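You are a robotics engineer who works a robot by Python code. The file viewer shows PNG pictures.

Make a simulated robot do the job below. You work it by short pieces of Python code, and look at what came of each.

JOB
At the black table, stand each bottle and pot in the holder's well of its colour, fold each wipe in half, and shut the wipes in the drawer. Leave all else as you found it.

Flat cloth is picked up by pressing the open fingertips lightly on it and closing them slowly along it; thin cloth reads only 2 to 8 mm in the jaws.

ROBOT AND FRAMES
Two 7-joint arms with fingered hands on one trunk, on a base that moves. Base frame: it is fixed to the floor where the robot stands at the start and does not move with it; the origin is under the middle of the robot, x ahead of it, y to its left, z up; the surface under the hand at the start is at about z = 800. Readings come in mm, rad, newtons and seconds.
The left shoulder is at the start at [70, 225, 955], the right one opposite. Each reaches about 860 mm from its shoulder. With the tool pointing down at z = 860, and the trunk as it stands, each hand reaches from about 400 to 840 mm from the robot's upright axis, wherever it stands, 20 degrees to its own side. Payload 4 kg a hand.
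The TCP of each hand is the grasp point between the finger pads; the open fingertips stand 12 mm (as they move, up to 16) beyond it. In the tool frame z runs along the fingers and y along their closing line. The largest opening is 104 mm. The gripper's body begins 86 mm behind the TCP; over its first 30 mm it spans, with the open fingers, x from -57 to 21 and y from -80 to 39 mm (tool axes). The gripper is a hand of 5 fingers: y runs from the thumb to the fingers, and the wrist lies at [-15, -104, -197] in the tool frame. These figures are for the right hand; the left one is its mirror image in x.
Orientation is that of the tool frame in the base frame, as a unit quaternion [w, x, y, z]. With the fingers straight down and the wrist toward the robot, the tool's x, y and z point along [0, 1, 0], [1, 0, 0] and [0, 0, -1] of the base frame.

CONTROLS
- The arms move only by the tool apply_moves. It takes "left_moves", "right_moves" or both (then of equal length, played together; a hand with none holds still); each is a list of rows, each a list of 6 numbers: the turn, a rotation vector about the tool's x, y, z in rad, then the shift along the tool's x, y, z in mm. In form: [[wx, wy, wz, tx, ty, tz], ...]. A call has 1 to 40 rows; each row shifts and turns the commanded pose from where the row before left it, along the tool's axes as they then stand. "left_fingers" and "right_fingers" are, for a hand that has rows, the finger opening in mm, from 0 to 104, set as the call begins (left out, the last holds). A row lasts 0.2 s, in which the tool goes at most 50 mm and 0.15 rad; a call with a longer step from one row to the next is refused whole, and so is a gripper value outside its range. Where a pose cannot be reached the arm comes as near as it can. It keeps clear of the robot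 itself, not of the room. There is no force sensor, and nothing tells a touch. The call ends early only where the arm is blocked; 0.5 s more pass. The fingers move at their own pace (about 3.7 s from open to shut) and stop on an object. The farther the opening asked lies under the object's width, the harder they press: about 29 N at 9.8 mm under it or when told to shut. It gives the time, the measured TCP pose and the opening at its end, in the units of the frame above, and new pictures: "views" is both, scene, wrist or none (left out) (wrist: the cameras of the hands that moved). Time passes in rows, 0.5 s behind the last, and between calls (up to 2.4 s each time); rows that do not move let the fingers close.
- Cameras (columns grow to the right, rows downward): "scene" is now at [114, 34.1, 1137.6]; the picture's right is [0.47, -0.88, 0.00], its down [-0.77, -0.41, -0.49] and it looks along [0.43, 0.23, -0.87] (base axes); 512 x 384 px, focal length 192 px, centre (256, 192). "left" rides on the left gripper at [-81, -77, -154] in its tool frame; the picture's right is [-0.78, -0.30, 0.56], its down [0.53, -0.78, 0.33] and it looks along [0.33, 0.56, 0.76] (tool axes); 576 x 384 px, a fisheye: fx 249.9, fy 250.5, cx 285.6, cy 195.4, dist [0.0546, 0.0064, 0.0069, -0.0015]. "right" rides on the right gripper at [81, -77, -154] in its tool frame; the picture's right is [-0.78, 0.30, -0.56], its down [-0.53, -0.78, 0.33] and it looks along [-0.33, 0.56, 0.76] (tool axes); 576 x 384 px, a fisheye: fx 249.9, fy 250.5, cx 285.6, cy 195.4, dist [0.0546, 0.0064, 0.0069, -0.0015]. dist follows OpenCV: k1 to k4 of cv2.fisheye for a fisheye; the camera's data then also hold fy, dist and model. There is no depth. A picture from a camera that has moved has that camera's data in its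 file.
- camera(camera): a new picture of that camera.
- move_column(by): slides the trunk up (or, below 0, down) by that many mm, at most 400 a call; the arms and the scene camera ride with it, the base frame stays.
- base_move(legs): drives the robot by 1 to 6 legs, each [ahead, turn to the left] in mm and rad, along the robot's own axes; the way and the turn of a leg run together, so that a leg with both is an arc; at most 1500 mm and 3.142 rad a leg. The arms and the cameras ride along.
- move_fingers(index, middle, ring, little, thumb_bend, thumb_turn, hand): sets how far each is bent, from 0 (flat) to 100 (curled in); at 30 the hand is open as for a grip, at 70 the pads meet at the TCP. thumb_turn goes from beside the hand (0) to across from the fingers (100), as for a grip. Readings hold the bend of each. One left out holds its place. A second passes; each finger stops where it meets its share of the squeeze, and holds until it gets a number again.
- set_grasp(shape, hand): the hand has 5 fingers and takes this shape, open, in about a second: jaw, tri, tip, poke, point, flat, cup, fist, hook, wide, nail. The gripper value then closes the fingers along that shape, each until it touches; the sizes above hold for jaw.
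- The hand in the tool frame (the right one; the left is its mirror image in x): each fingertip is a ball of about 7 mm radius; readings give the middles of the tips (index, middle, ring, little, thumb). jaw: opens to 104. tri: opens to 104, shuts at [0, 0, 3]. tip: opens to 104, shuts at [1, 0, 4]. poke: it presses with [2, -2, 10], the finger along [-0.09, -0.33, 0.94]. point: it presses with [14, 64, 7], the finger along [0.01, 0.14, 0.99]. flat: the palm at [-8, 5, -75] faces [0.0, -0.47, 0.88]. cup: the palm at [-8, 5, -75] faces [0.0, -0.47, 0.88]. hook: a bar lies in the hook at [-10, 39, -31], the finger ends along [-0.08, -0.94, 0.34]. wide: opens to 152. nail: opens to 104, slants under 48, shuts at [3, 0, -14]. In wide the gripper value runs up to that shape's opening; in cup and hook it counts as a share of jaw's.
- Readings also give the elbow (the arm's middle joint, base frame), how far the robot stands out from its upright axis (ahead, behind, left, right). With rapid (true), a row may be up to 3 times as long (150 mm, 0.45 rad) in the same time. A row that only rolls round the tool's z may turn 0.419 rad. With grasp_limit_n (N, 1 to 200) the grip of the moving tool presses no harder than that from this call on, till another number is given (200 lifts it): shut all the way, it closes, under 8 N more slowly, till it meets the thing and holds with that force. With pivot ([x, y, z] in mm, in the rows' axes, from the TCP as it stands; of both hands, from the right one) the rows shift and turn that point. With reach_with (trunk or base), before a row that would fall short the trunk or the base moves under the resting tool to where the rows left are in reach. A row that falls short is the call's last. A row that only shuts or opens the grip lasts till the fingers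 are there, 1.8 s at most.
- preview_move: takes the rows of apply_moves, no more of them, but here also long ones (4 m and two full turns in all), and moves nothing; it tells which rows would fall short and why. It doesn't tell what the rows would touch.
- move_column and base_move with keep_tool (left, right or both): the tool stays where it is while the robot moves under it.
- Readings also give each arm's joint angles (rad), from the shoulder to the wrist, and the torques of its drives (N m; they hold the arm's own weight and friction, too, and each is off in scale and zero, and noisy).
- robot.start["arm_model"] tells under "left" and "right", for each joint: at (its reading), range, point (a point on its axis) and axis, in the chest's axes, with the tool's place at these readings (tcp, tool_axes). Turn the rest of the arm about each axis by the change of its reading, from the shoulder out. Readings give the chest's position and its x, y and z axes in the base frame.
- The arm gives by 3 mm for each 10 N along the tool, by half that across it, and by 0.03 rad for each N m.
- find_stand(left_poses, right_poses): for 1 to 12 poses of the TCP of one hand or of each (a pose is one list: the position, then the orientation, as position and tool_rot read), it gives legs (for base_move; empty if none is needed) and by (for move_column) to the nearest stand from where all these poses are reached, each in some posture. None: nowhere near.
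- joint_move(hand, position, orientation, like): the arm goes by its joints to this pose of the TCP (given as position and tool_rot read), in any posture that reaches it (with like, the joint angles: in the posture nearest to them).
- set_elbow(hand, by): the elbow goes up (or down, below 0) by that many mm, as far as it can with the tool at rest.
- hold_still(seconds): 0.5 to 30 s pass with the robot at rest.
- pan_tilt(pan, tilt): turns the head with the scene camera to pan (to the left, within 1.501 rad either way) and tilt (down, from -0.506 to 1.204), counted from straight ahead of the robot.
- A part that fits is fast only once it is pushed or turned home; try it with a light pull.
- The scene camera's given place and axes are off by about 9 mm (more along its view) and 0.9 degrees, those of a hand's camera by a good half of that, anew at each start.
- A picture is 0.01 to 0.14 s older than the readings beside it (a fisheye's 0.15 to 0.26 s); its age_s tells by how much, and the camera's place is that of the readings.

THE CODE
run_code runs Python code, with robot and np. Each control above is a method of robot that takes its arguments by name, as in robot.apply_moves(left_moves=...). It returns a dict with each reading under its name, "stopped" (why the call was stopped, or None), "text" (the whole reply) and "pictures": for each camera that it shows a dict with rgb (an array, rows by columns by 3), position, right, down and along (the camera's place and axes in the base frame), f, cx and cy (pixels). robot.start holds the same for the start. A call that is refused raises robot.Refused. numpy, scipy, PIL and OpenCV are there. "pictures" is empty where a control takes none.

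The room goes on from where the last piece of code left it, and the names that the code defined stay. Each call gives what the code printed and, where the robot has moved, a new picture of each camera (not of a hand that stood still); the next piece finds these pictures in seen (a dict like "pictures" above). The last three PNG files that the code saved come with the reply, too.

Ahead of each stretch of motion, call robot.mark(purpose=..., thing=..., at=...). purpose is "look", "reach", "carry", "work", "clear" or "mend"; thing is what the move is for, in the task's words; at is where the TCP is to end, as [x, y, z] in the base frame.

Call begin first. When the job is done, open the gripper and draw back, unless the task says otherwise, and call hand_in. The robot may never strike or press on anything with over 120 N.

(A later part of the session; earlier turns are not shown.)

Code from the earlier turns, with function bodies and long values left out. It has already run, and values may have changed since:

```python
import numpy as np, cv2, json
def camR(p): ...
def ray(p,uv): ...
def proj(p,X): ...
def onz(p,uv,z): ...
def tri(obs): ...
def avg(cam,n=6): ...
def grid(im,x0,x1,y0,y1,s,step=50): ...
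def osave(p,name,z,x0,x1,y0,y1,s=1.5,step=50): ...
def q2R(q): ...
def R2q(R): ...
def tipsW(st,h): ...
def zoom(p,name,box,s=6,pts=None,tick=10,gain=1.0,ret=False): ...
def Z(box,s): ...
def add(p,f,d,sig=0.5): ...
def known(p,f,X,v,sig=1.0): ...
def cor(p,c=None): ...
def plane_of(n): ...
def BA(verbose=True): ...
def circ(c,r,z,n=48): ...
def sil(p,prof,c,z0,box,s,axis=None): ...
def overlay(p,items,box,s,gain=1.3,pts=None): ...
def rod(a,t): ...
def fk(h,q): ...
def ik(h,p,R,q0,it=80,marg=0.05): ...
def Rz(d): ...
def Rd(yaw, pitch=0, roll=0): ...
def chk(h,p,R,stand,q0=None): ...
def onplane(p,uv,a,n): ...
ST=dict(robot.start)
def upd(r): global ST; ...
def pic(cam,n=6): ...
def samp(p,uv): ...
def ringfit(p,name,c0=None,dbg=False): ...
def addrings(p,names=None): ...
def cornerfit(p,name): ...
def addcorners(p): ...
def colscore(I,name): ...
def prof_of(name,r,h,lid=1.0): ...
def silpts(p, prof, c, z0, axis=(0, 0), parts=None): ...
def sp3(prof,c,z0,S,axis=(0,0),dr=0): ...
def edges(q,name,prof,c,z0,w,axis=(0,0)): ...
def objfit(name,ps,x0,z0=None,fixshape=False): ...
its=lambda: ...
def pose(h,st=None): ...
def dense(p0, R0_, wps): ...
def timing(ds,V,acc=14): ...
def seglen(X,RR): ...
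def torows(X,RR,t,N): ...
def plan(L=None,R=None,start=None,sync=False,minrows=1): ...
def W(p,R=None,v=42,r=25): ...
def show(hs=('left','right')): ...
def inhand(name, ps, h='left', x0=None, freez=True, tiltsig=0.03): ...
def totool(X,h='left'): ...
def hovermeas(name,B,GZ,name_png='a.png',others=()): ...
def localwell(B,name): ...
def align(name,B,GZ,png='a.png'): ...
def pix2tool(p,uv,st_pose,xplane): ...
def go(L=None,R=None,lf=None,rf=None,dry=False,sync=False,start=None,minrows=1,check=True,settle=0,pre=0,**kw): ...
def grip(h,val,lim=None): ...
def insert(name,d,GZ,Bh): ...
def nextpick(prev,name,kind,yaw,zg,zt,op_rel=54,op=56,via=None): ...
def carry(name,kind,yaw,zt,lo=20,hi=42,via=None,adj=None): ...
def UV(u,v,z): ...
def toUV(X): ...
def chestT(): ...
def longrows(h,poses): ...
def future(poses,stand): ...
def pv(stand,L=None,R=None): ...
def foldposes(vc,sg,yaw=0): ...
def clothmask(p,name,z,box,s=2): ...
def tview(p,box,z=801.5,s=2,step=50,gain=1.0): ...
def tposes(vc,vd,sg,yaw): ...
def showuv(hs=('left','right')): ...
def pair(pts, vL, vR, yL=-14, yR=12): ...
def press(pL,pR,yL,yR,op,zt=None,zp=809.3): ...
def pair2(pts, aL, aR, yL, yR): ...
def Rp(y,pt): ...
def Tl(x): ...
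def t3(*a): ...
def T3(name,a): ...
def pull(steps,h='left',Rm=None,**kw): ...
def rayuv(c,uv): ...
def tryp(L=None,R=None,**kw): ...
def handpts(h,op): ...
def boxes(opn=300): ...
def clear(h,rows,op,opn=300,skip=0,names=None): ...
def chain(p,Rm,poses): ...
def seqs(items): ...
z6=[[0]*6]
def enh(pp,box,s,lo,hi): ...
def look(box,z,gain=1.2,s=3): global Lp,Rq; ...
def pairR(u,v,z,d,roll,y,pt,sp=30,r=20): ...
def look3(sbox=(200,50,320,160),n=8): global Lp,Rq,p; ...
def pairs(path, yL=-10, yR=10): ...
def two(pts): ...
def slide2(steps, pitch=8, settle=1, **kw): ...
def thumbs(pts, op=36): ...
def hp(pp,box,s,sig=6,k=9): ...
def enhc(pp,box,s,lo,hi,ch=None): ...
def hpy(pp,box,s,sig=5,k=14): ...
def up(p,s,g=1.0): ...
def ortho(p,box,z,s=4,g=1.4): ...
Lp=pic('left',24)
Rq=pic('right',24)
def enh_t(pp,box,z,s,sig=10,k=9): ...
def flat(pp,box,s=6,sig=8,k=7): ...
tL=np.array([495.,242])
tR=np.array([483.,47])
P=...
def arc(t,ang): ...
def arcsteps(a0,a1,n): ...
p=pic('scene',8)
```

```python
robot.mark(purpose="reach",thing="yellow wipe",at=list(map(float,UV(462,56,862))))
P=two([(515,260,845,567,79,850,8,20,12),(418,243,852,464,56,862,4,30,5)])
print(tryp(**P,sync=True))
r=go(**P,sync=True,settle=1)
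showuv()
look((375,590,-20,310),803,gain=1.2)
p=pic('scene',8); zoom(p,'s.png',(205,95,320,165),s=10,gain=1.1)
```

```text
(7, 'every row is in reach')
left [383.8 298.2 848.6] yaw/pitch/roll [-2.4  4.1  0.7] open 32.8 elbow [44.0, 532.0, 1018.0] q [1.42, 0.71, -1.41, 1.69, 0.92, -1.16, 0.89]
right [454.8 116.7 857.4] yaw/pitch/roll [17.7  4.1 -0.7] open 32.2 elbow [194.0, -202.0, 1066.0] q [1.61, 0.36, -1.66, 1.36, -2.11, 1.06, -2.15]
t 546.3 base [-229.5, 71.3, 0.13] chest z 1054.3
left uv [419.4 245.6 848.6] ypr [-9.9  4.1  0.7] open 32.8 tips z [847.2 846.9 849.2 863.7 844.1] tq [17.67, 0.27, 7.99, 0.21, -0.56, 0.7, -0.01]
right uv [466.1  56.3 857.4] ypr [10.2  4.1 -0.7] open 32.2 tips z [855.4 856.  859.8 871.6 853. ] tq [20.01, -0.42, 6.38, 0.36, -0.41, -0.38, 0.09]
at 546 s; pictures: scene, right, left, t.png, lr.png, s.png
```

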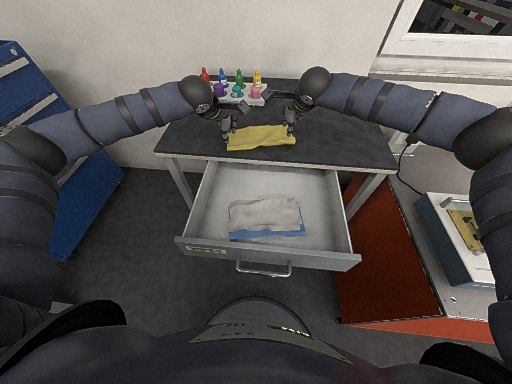

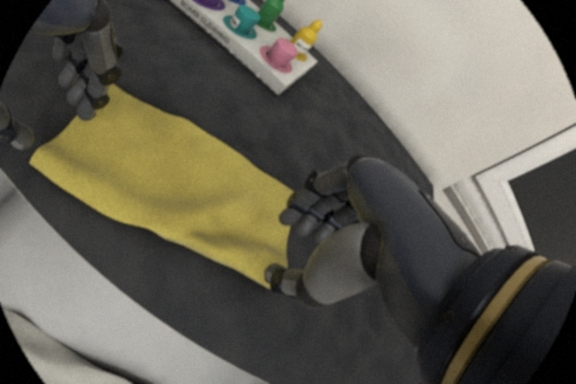

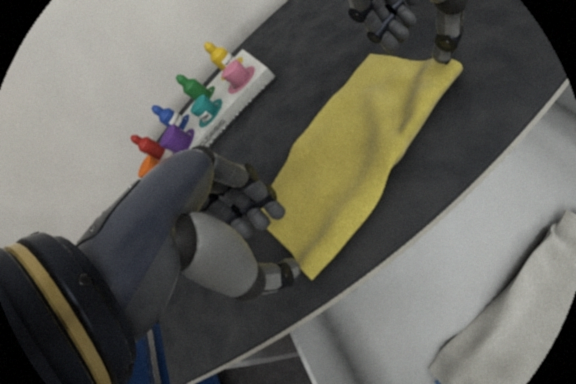

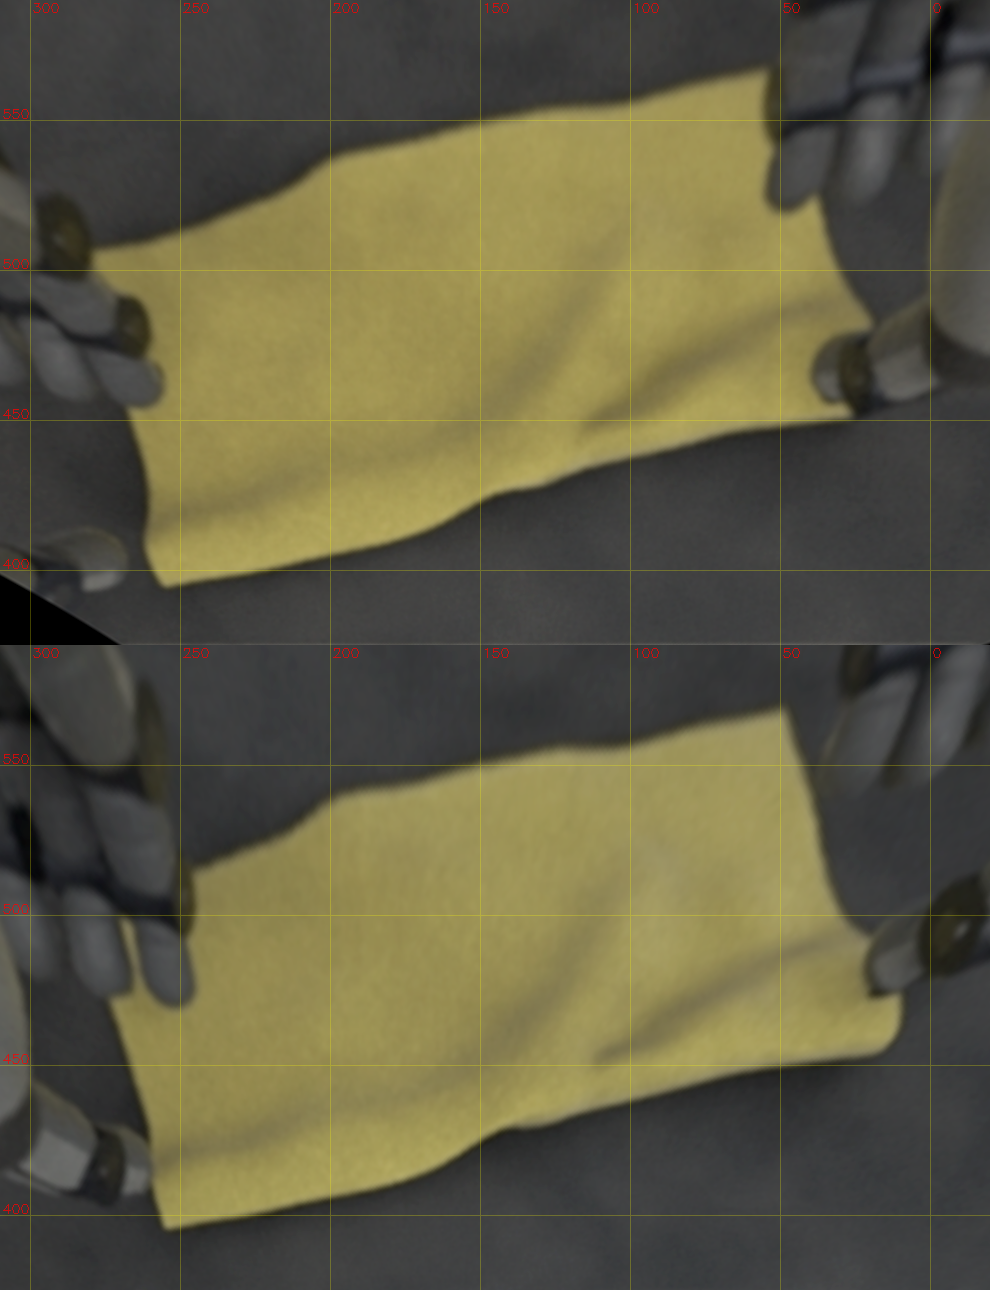

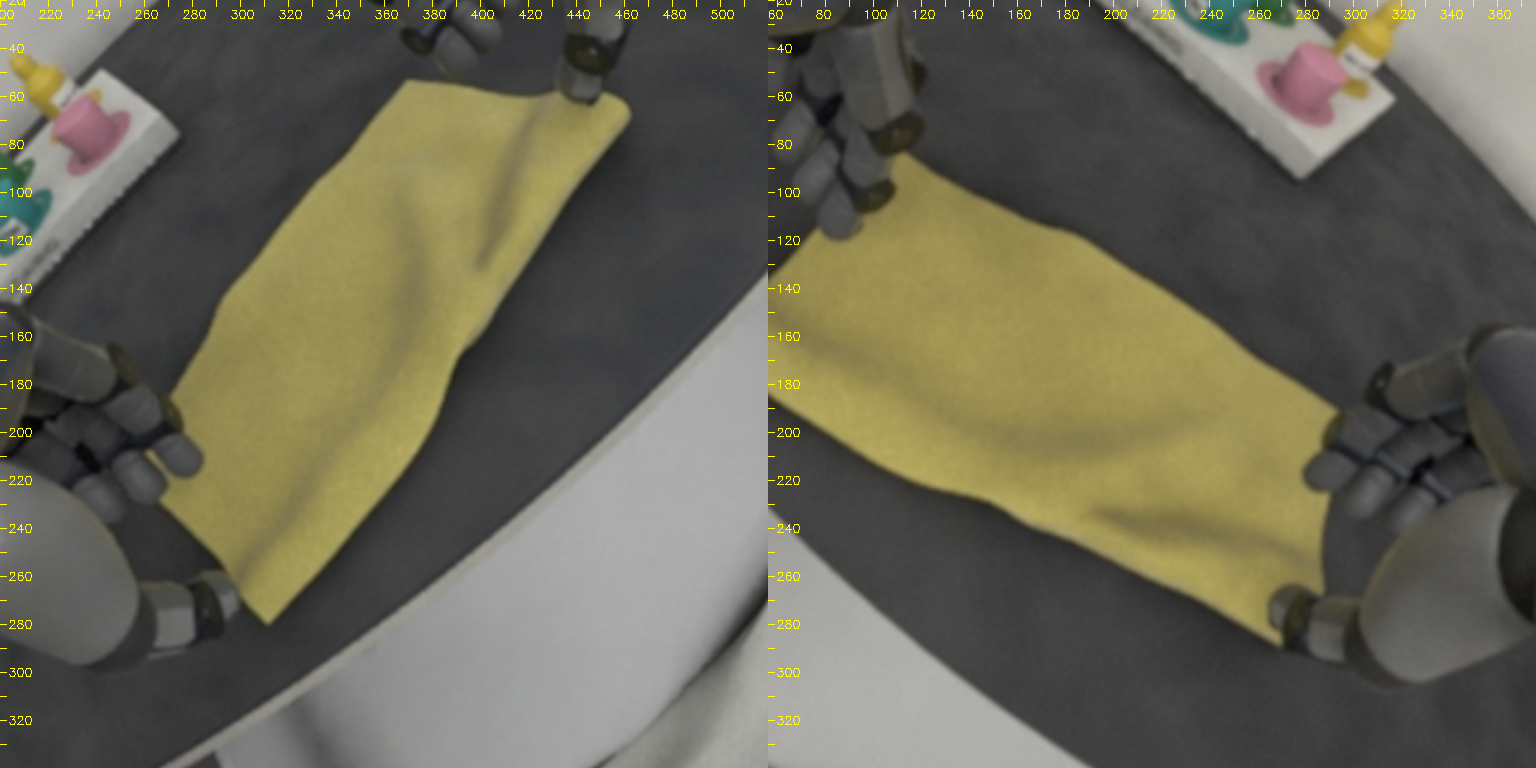

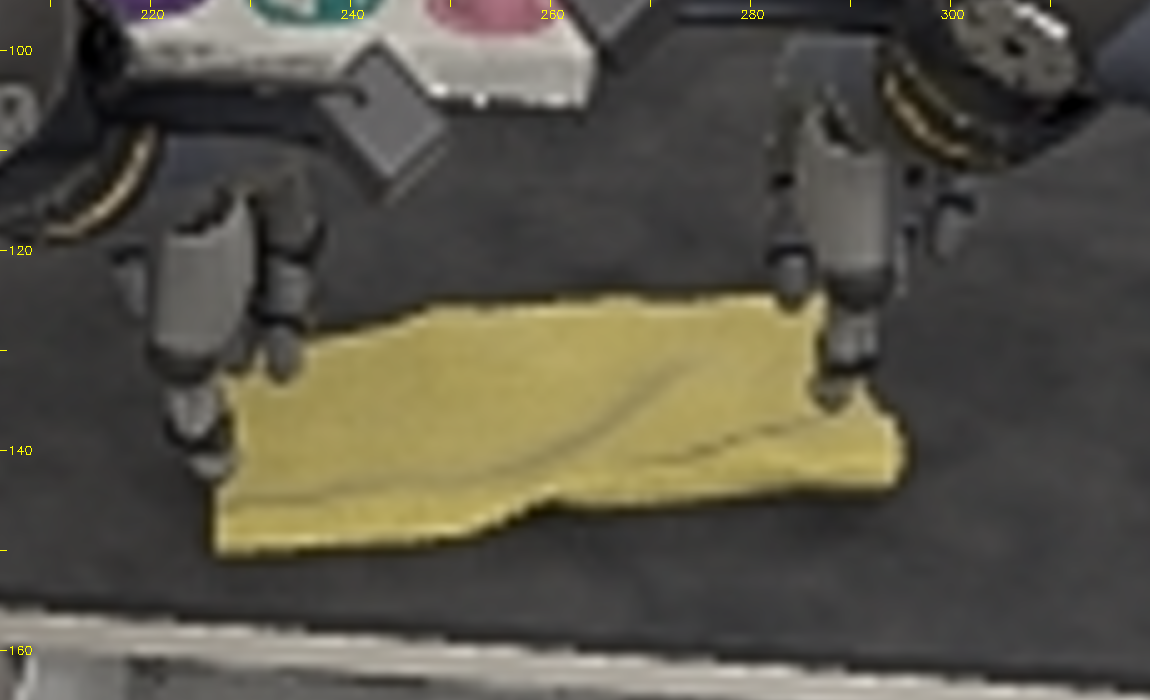

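```python
RL,RR_=Rp(5,2),Rp(21,2)
L=[W(UV(400,236,830),RL,v=16,r=8),W(UV(400,235,811.3),RL,v=7,r=0)]
R=[W(UV(449,44,838),RR_,v=16,r=8),W(UV(449,43,811.3),RR_,v=7,r=0)]
print(tryp(L,R,sync=True))
robot.mark(purpose="reach",thing="yellow wipe",at=list(map(float,UV(449,43,811.3))))
r=go(L,R,sync=True,settle=1)
showuv()
for h in ['left','right']: print(h,[np.round(toUV(t),1).tolist() for t in tipsW(ST,h)[[0,1,4]]])
look((365,590,-20,310),803,gain=1.2)
```

```text
(10, 'every row is in reach')
left [365.2 285.1 812.6] yaw/pitch/roll [12.3  1.9  0. ] open 32.9 elbow [56.0, 516.0, 1002.0] q [1.37, 0.65, -1.45, 1.73, 0.78, -1.34, 1.23]
right [438.8 101.6 813.1] yaw/pitch/roll [28.7  1.7 -0.4] open 32.4 elbow [189.0, -227.0, 1043.0] q [1.54, 0.43, -1.67, 1.4, -2.04, 0.93, -2.37]
t 548.7 base [-229.5, 71.3, 0.132] chest z 1054.3
left uv [399.3 235.  812.6] ypr [4.8 1.9 0. ] open 32.9 tips z [810.3 810.8 812.  826.3 809. ] tq [15.54, 0.58, 6.94, 1.35, -0.55, 0.28, 0.07]
right uv [448.3  43.5 813.1] ypr [21.2  1.7 -0.4] open 32.4 tips z [810.1 810.7 814.4 826.1 809.7] tq [17.57, -0.15, 5.48, 0.15, -0.23, -0.43, 0.16]
left [[423.7, 231.2, 810.3], [423.2, 247.7, 810.8], [375.7, 233.0, 809.0]]
right [[467.7, 57.5, 810.1], [474.5, 41.7, 810.7], [426.1, 34.8, 809.7]]
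at 549 s; pictures: scene, right, left, t.png, lr.png
```

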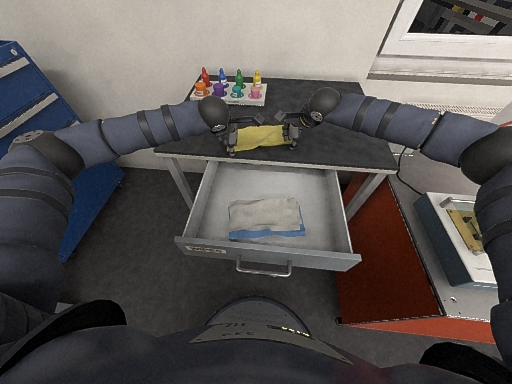

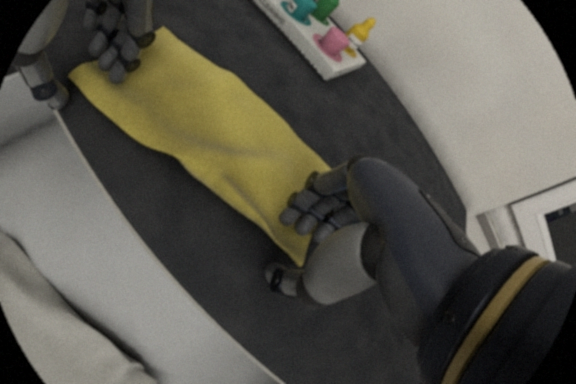

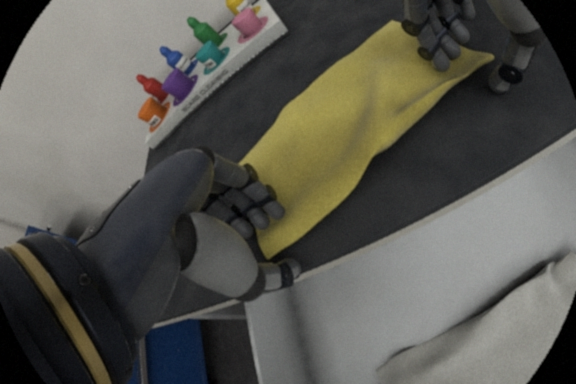

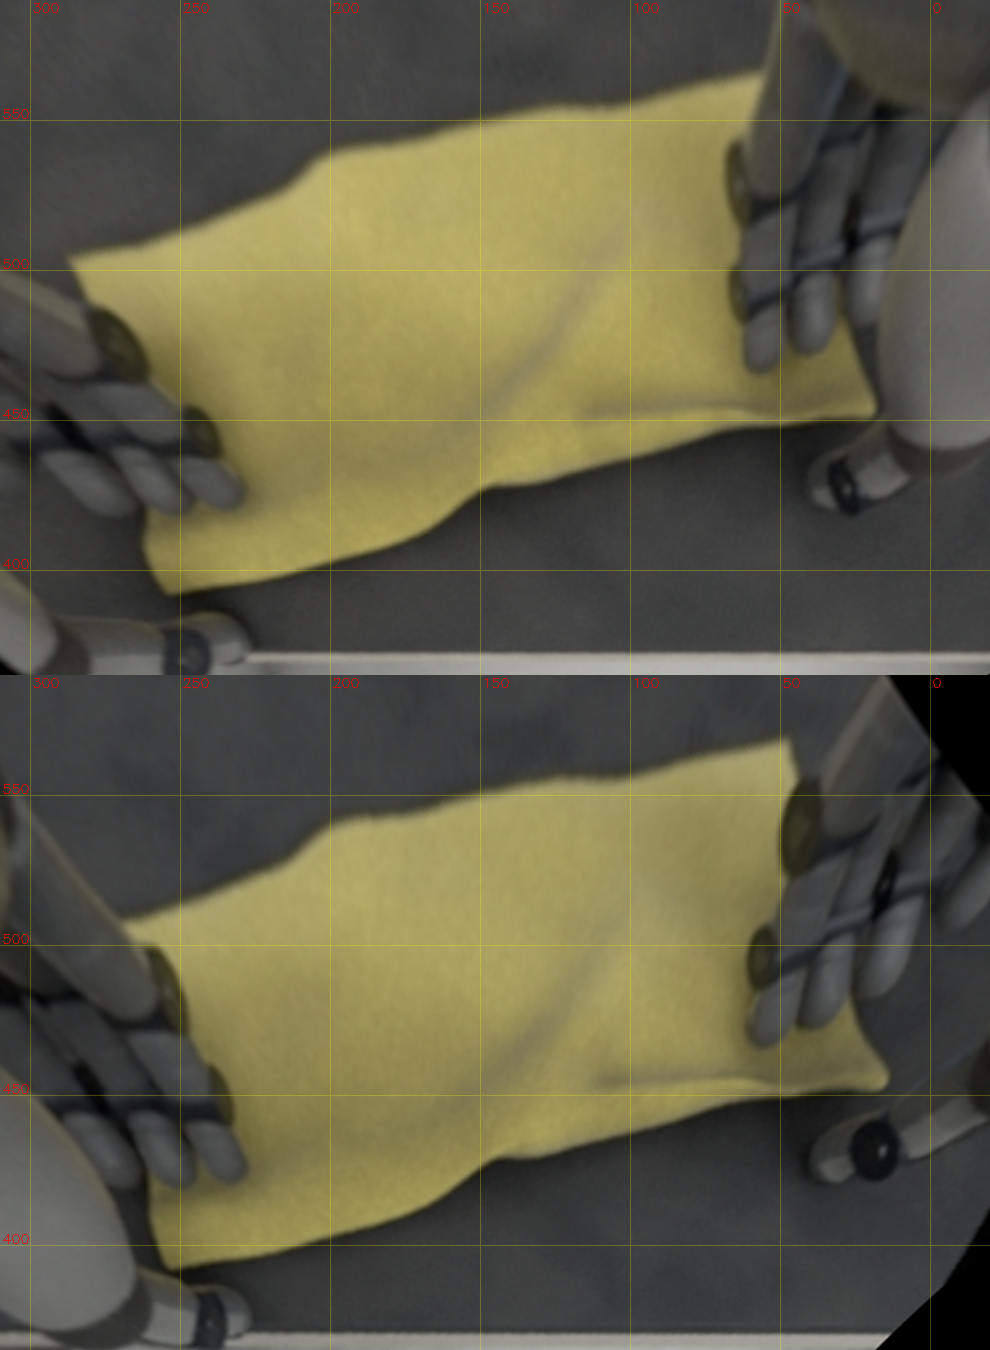

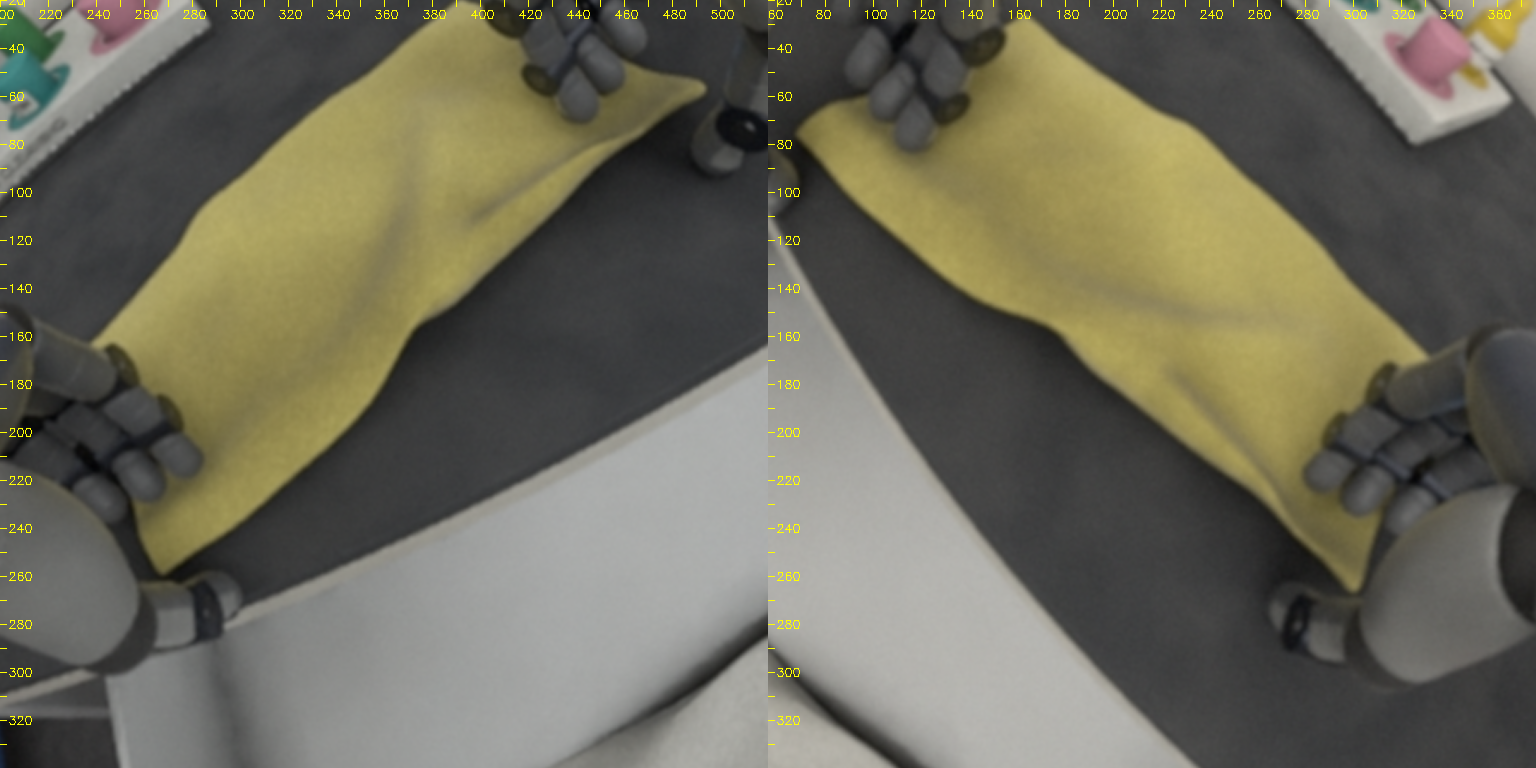

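```python
rows=[[0,0,0,0,2.6,0]]*6+z6*3
r=robot.apply_moves(left_moves=rows,right_moves=rows,left_fingers=0,right_fingers=0,grasp_limit_n=20); upd(r)
showuv()
print(ST['left_fingertips'], ST['right_fingertips'])
look((365,590,-20,310),803,gain=1.2)
```

```text
left uv [414.4 236.2 814.1] ypr [4.7 2.  0. ] open 0.0 tips z [810.8 809.7 814.1 826.  809.2] tq [15.02, 0.68, 6.02, 0.62, -0.42, -0.01, 0.03]
right uv [461.7  48.6 813.7] ypr [21.2  1.7 -0.4] open 0.0 tips z [809.3 809.2 814.1 826.4 809.9] tq [18.21, -0.05, 5.58, 0.4, -0.34, -0.64, 0.13]
[[-6.3, -0.3, 3.3], [11.2, -0.3, 4.4], [27.9, 0.2, 0.0], [42.7, 2.4, -11.8], [-1.4, -14.0, 4.4]] [[10.3, 3.7, 4.4], [-11.8, 3.2, 4.7], [-28.2, 0.0, -0.2], [-42.8, 2.1, -12.3], [2.9, -9.0, 3.5]]
at 551 s; pictures: scene, right, left, t.png, lr.png
```

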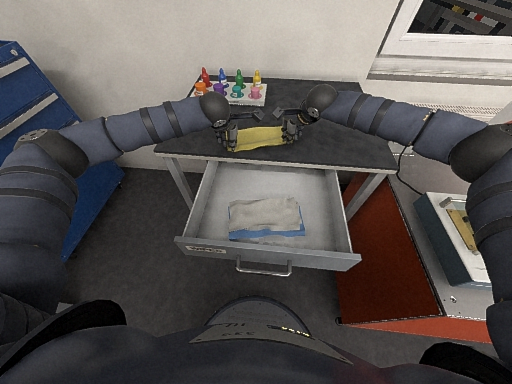

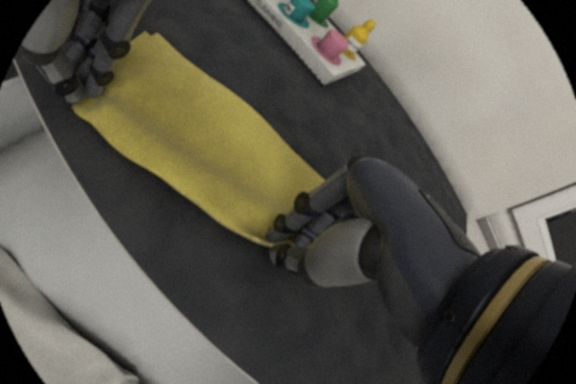

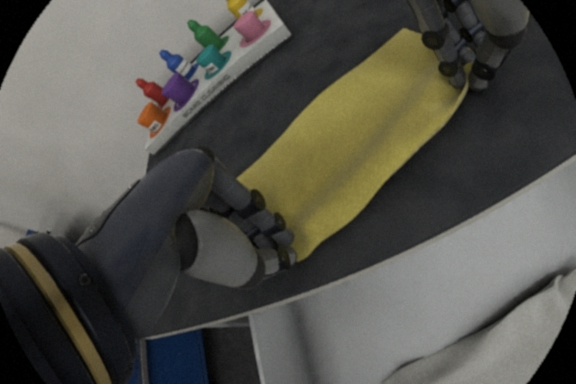

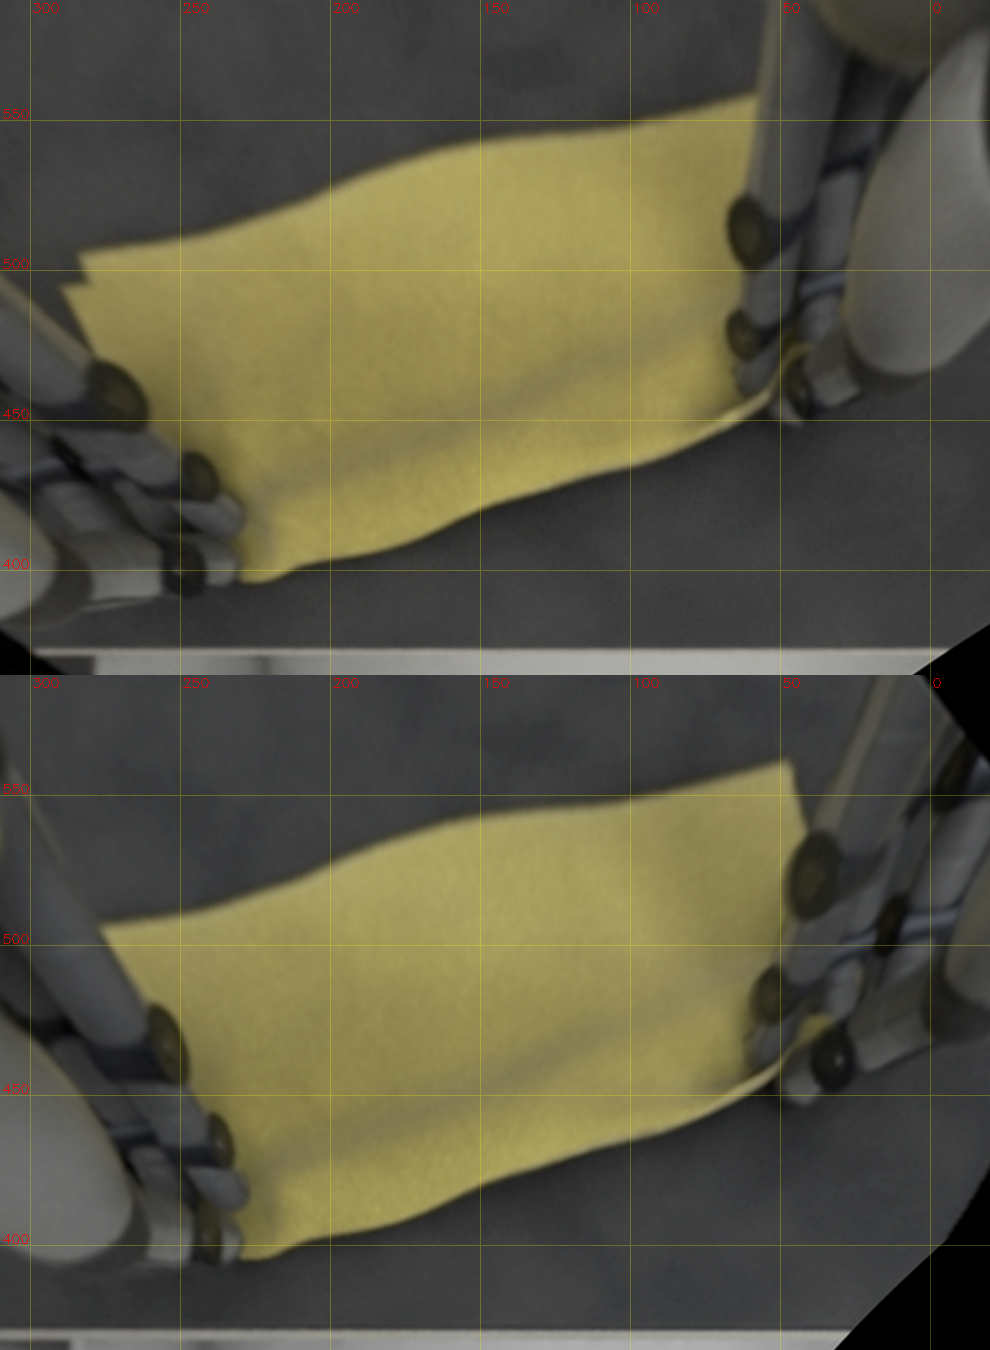

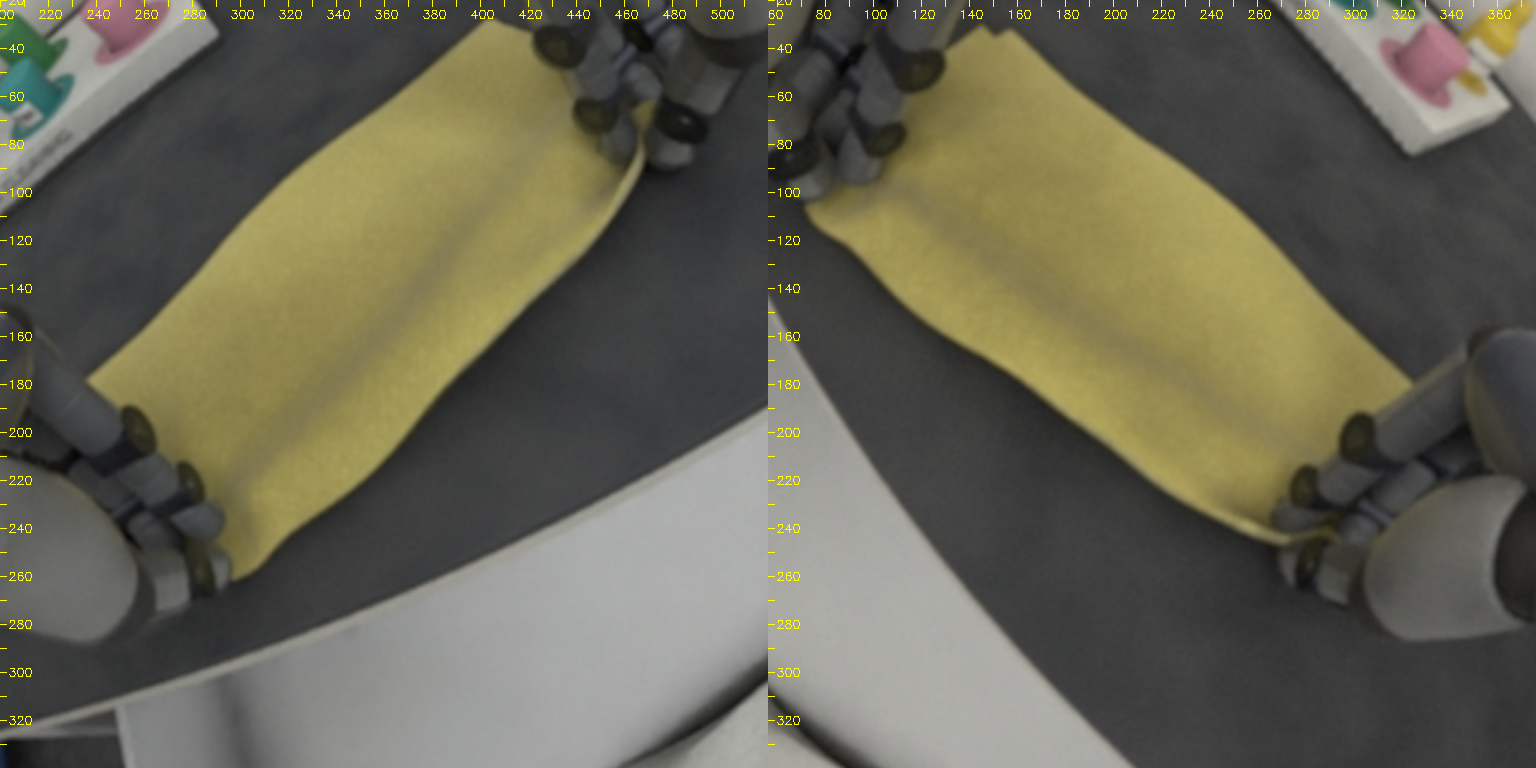

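```python
zoom(Lp,'zl.png',(240,195,350,290),s=9,gain=1.4)
zoom(Rq,'zr.png',(40,30,170,140),s=8,gain=1.4)
for h in ['left','right']: print(h,[np.round(toUV(t),1).tolist() for t in tipsW(ST,h)[[0,1,4]]])
```

```text
left [[414.7, 229.9, 810.8], [413.3, 247.4, 809.7], [400.7, 233.7, 809.2]]
right [[461.6, 59.5, 809.3], [469.1, 38.7, 809.2], [452.4, 48.0, 809.9]]
at 551 s; pictures: zl.png, zr.png
```

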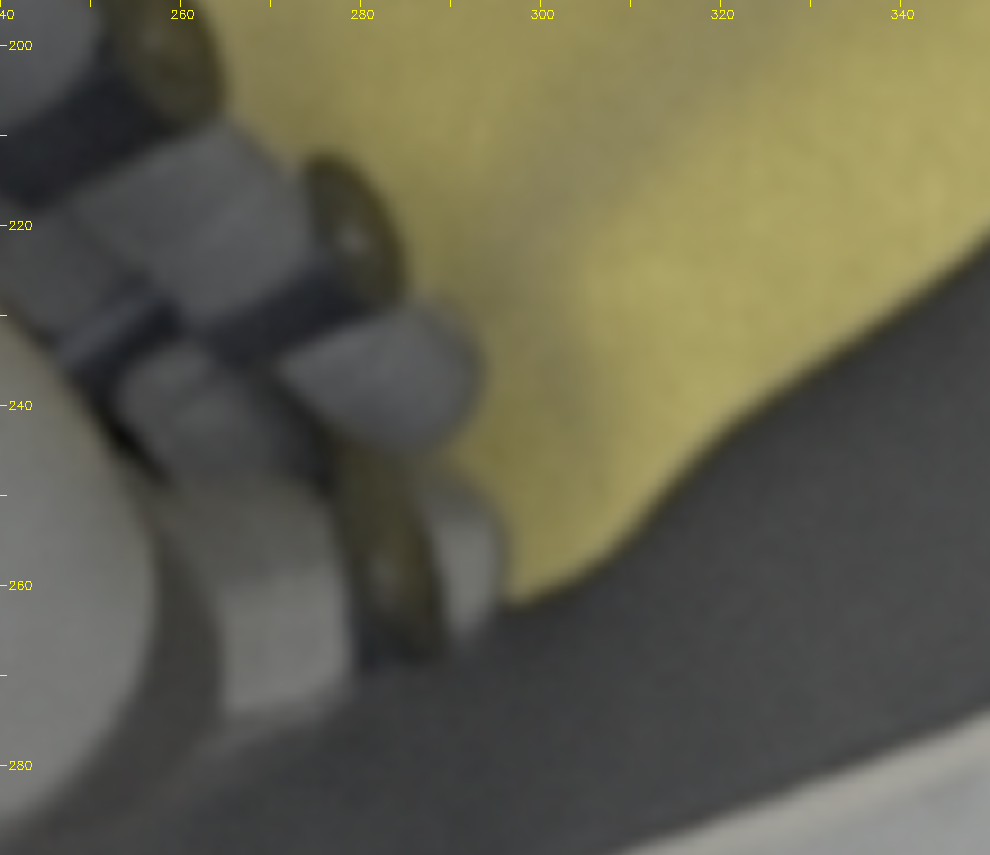

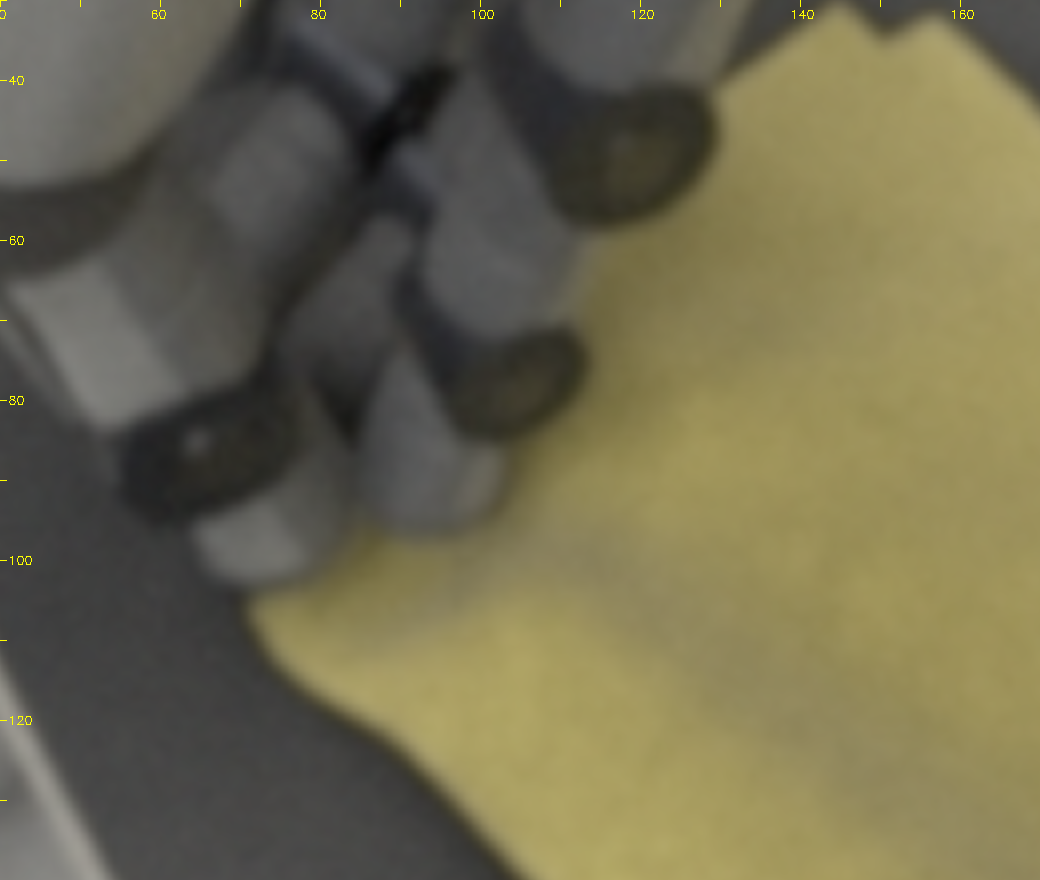

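```python
def fpose(u,v,z,yaw,pt,op,speed,rad):
    Rm=Rp(yaw,pt); return W(UV(u,v,z)-Rm@np.array([2.5,op/2+7.5,3.7]),Rm,v=speed,r=rad)
op=36
L=[W(UV(412,236,826),Rp(5,1),v=6,r=3),fpose(416,238.5,824,5,0,op,4,3),fpose(415,238.5,808.5,5,0,op,6,0),fpose(433,237,808.5,5,0,op,6,0),fpose(433,237,808.5,5,5,op,3,0)]
print(tryp(L,None,sync=True))
pl_=plan(L,None,None,True,1); print(np.round(pl_['left'][0],2))
```

```text
(23, 'every row is in reach')
[[ 0.  -0.  -0.  -0.  -0.9 -5.4]
 [ 0.  -0.  -0.  -0.  -1.4 -5.6]
 [ 0.   0.  -0.  -0.1 -3.6 -1.4]
 [ 0.   0.   0.  -0.1 -3.9 -0.4]
 [ 0.   0.   0.  -0.1 -3.9 -0.3]
 [ 0.   0.  -0.  -0.1 -3.9 -0.3]
 [ 0.   0.   0.  -0.1 -3.9 -0.2]
 [ 0.   0.  -0.  -0.  -2.2  3.9]
 [ 0.   0.   0.   0.  -0.4  5.8]
 [ 0.   0.   0.  -0.  -0.1  5.6]
 [ 0.   0.   0.  -1.   5.7  0. ]
 [ 0.   0.   0.  -1.   5.7  0. ]
 [ 0.   0.   0.  -1.   5.7  0. ]
 [-0.  -0.   0.  -0.1  0.4  0.2]
 [-0.  -0.  -0.   0.  -0.   0.2]
 [-0.  -0.  -0.   0.  -0.   0.2]
 [-0.  -0.  -0.   0.  -0.   0.2]
 [-0.  -0.   0.   0.  -0.   0.2]
 [-0.  -0.  -0.   0.  -0.   0.2]
 [-0.  -0.  -0.   0.  -0.   0.2]
 [-0.  -0.   0.   0.  -0.   0.2]
 [-0.  -0.   0.   0.  -0.   0.2]
 [-0.  -0.  -0.   0.  -0.   0.2]]
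at 551 s; pictures: scene
```

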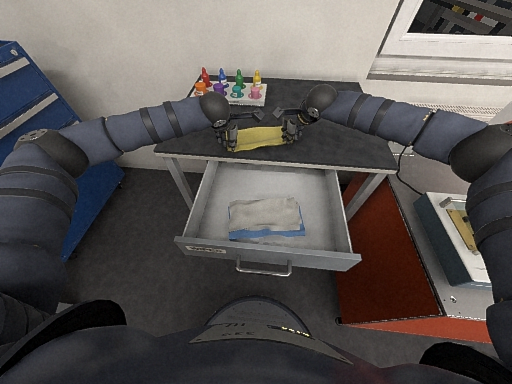

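```python
dz=2.8
L=[W(UV(412,236,826+dz),Rp(5,1),v=7,r=3),fpose(415,238.5,824+dz,5,0,op,4.5,3),fpose(414,238.5,808.5+dz,5,0,op,6,0),fpose(432,237,808.5+dz,5,0,op,6,0),fpose(432,237,808.5+dz,5,5,op,14,0)]
robot.mark(purpose="mend",thing="yellow wipe",at=list(map(float,L[-1]['p'])))
r=go(L,None,sync=True,settle=1,lf=op)
showuv()
for h in ['left','right']: print(h,[np.round(toUV(t),1).tolist() for t in tipsW(ST,h)[[0,1,4]]])
look((365,590,-20,310),803,gain=1.2)
zoom(Rq,'zr.png',(30,20,180,150),s=7,gain=1.4)
```

```text
left [373.1 282.5 814.2] yaw/pitch/roll [12.6  4.6 -0.4] open 37.6 elbow [57.0, 513.0, 999.0] q [1.36, 0.64, -1.45, 1.73, 0.72, -1.32, 1.25]
t 554.7 base [-229.5, 71.3, 0.132] chest z 1054.8
left uv [406.8 231.4 814.2] ypr [ 5.1  4.6 -0.4] open 37.6 tips z [812.2 811.9 816.1 828.7 808.8] tq [14.33, 0.74, 5.57, 0.44, -0.57, 0.3, 0.0]
right uv [462.6  47.8 814.1] ypr [21.1  1.8 -0.6] open 0.0 tips z [809.8 809.6 814.6 826.9 811.6] tq [17.51, -1.29, 5.32, 1.04, 0.0, -0.6, 0.18]
left [[432.3, 226.7, 812.2], [431.8, 244.9, 811.9], [380.3, 229.8, 808.8]]
right [[465.2, 54.5, 809.8], [470.0, 38.0, 809.6], [457.8, 45.3, 811.6]]
at 555 s; pictures: scene, left, t.png, lr.png, zr.png
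```

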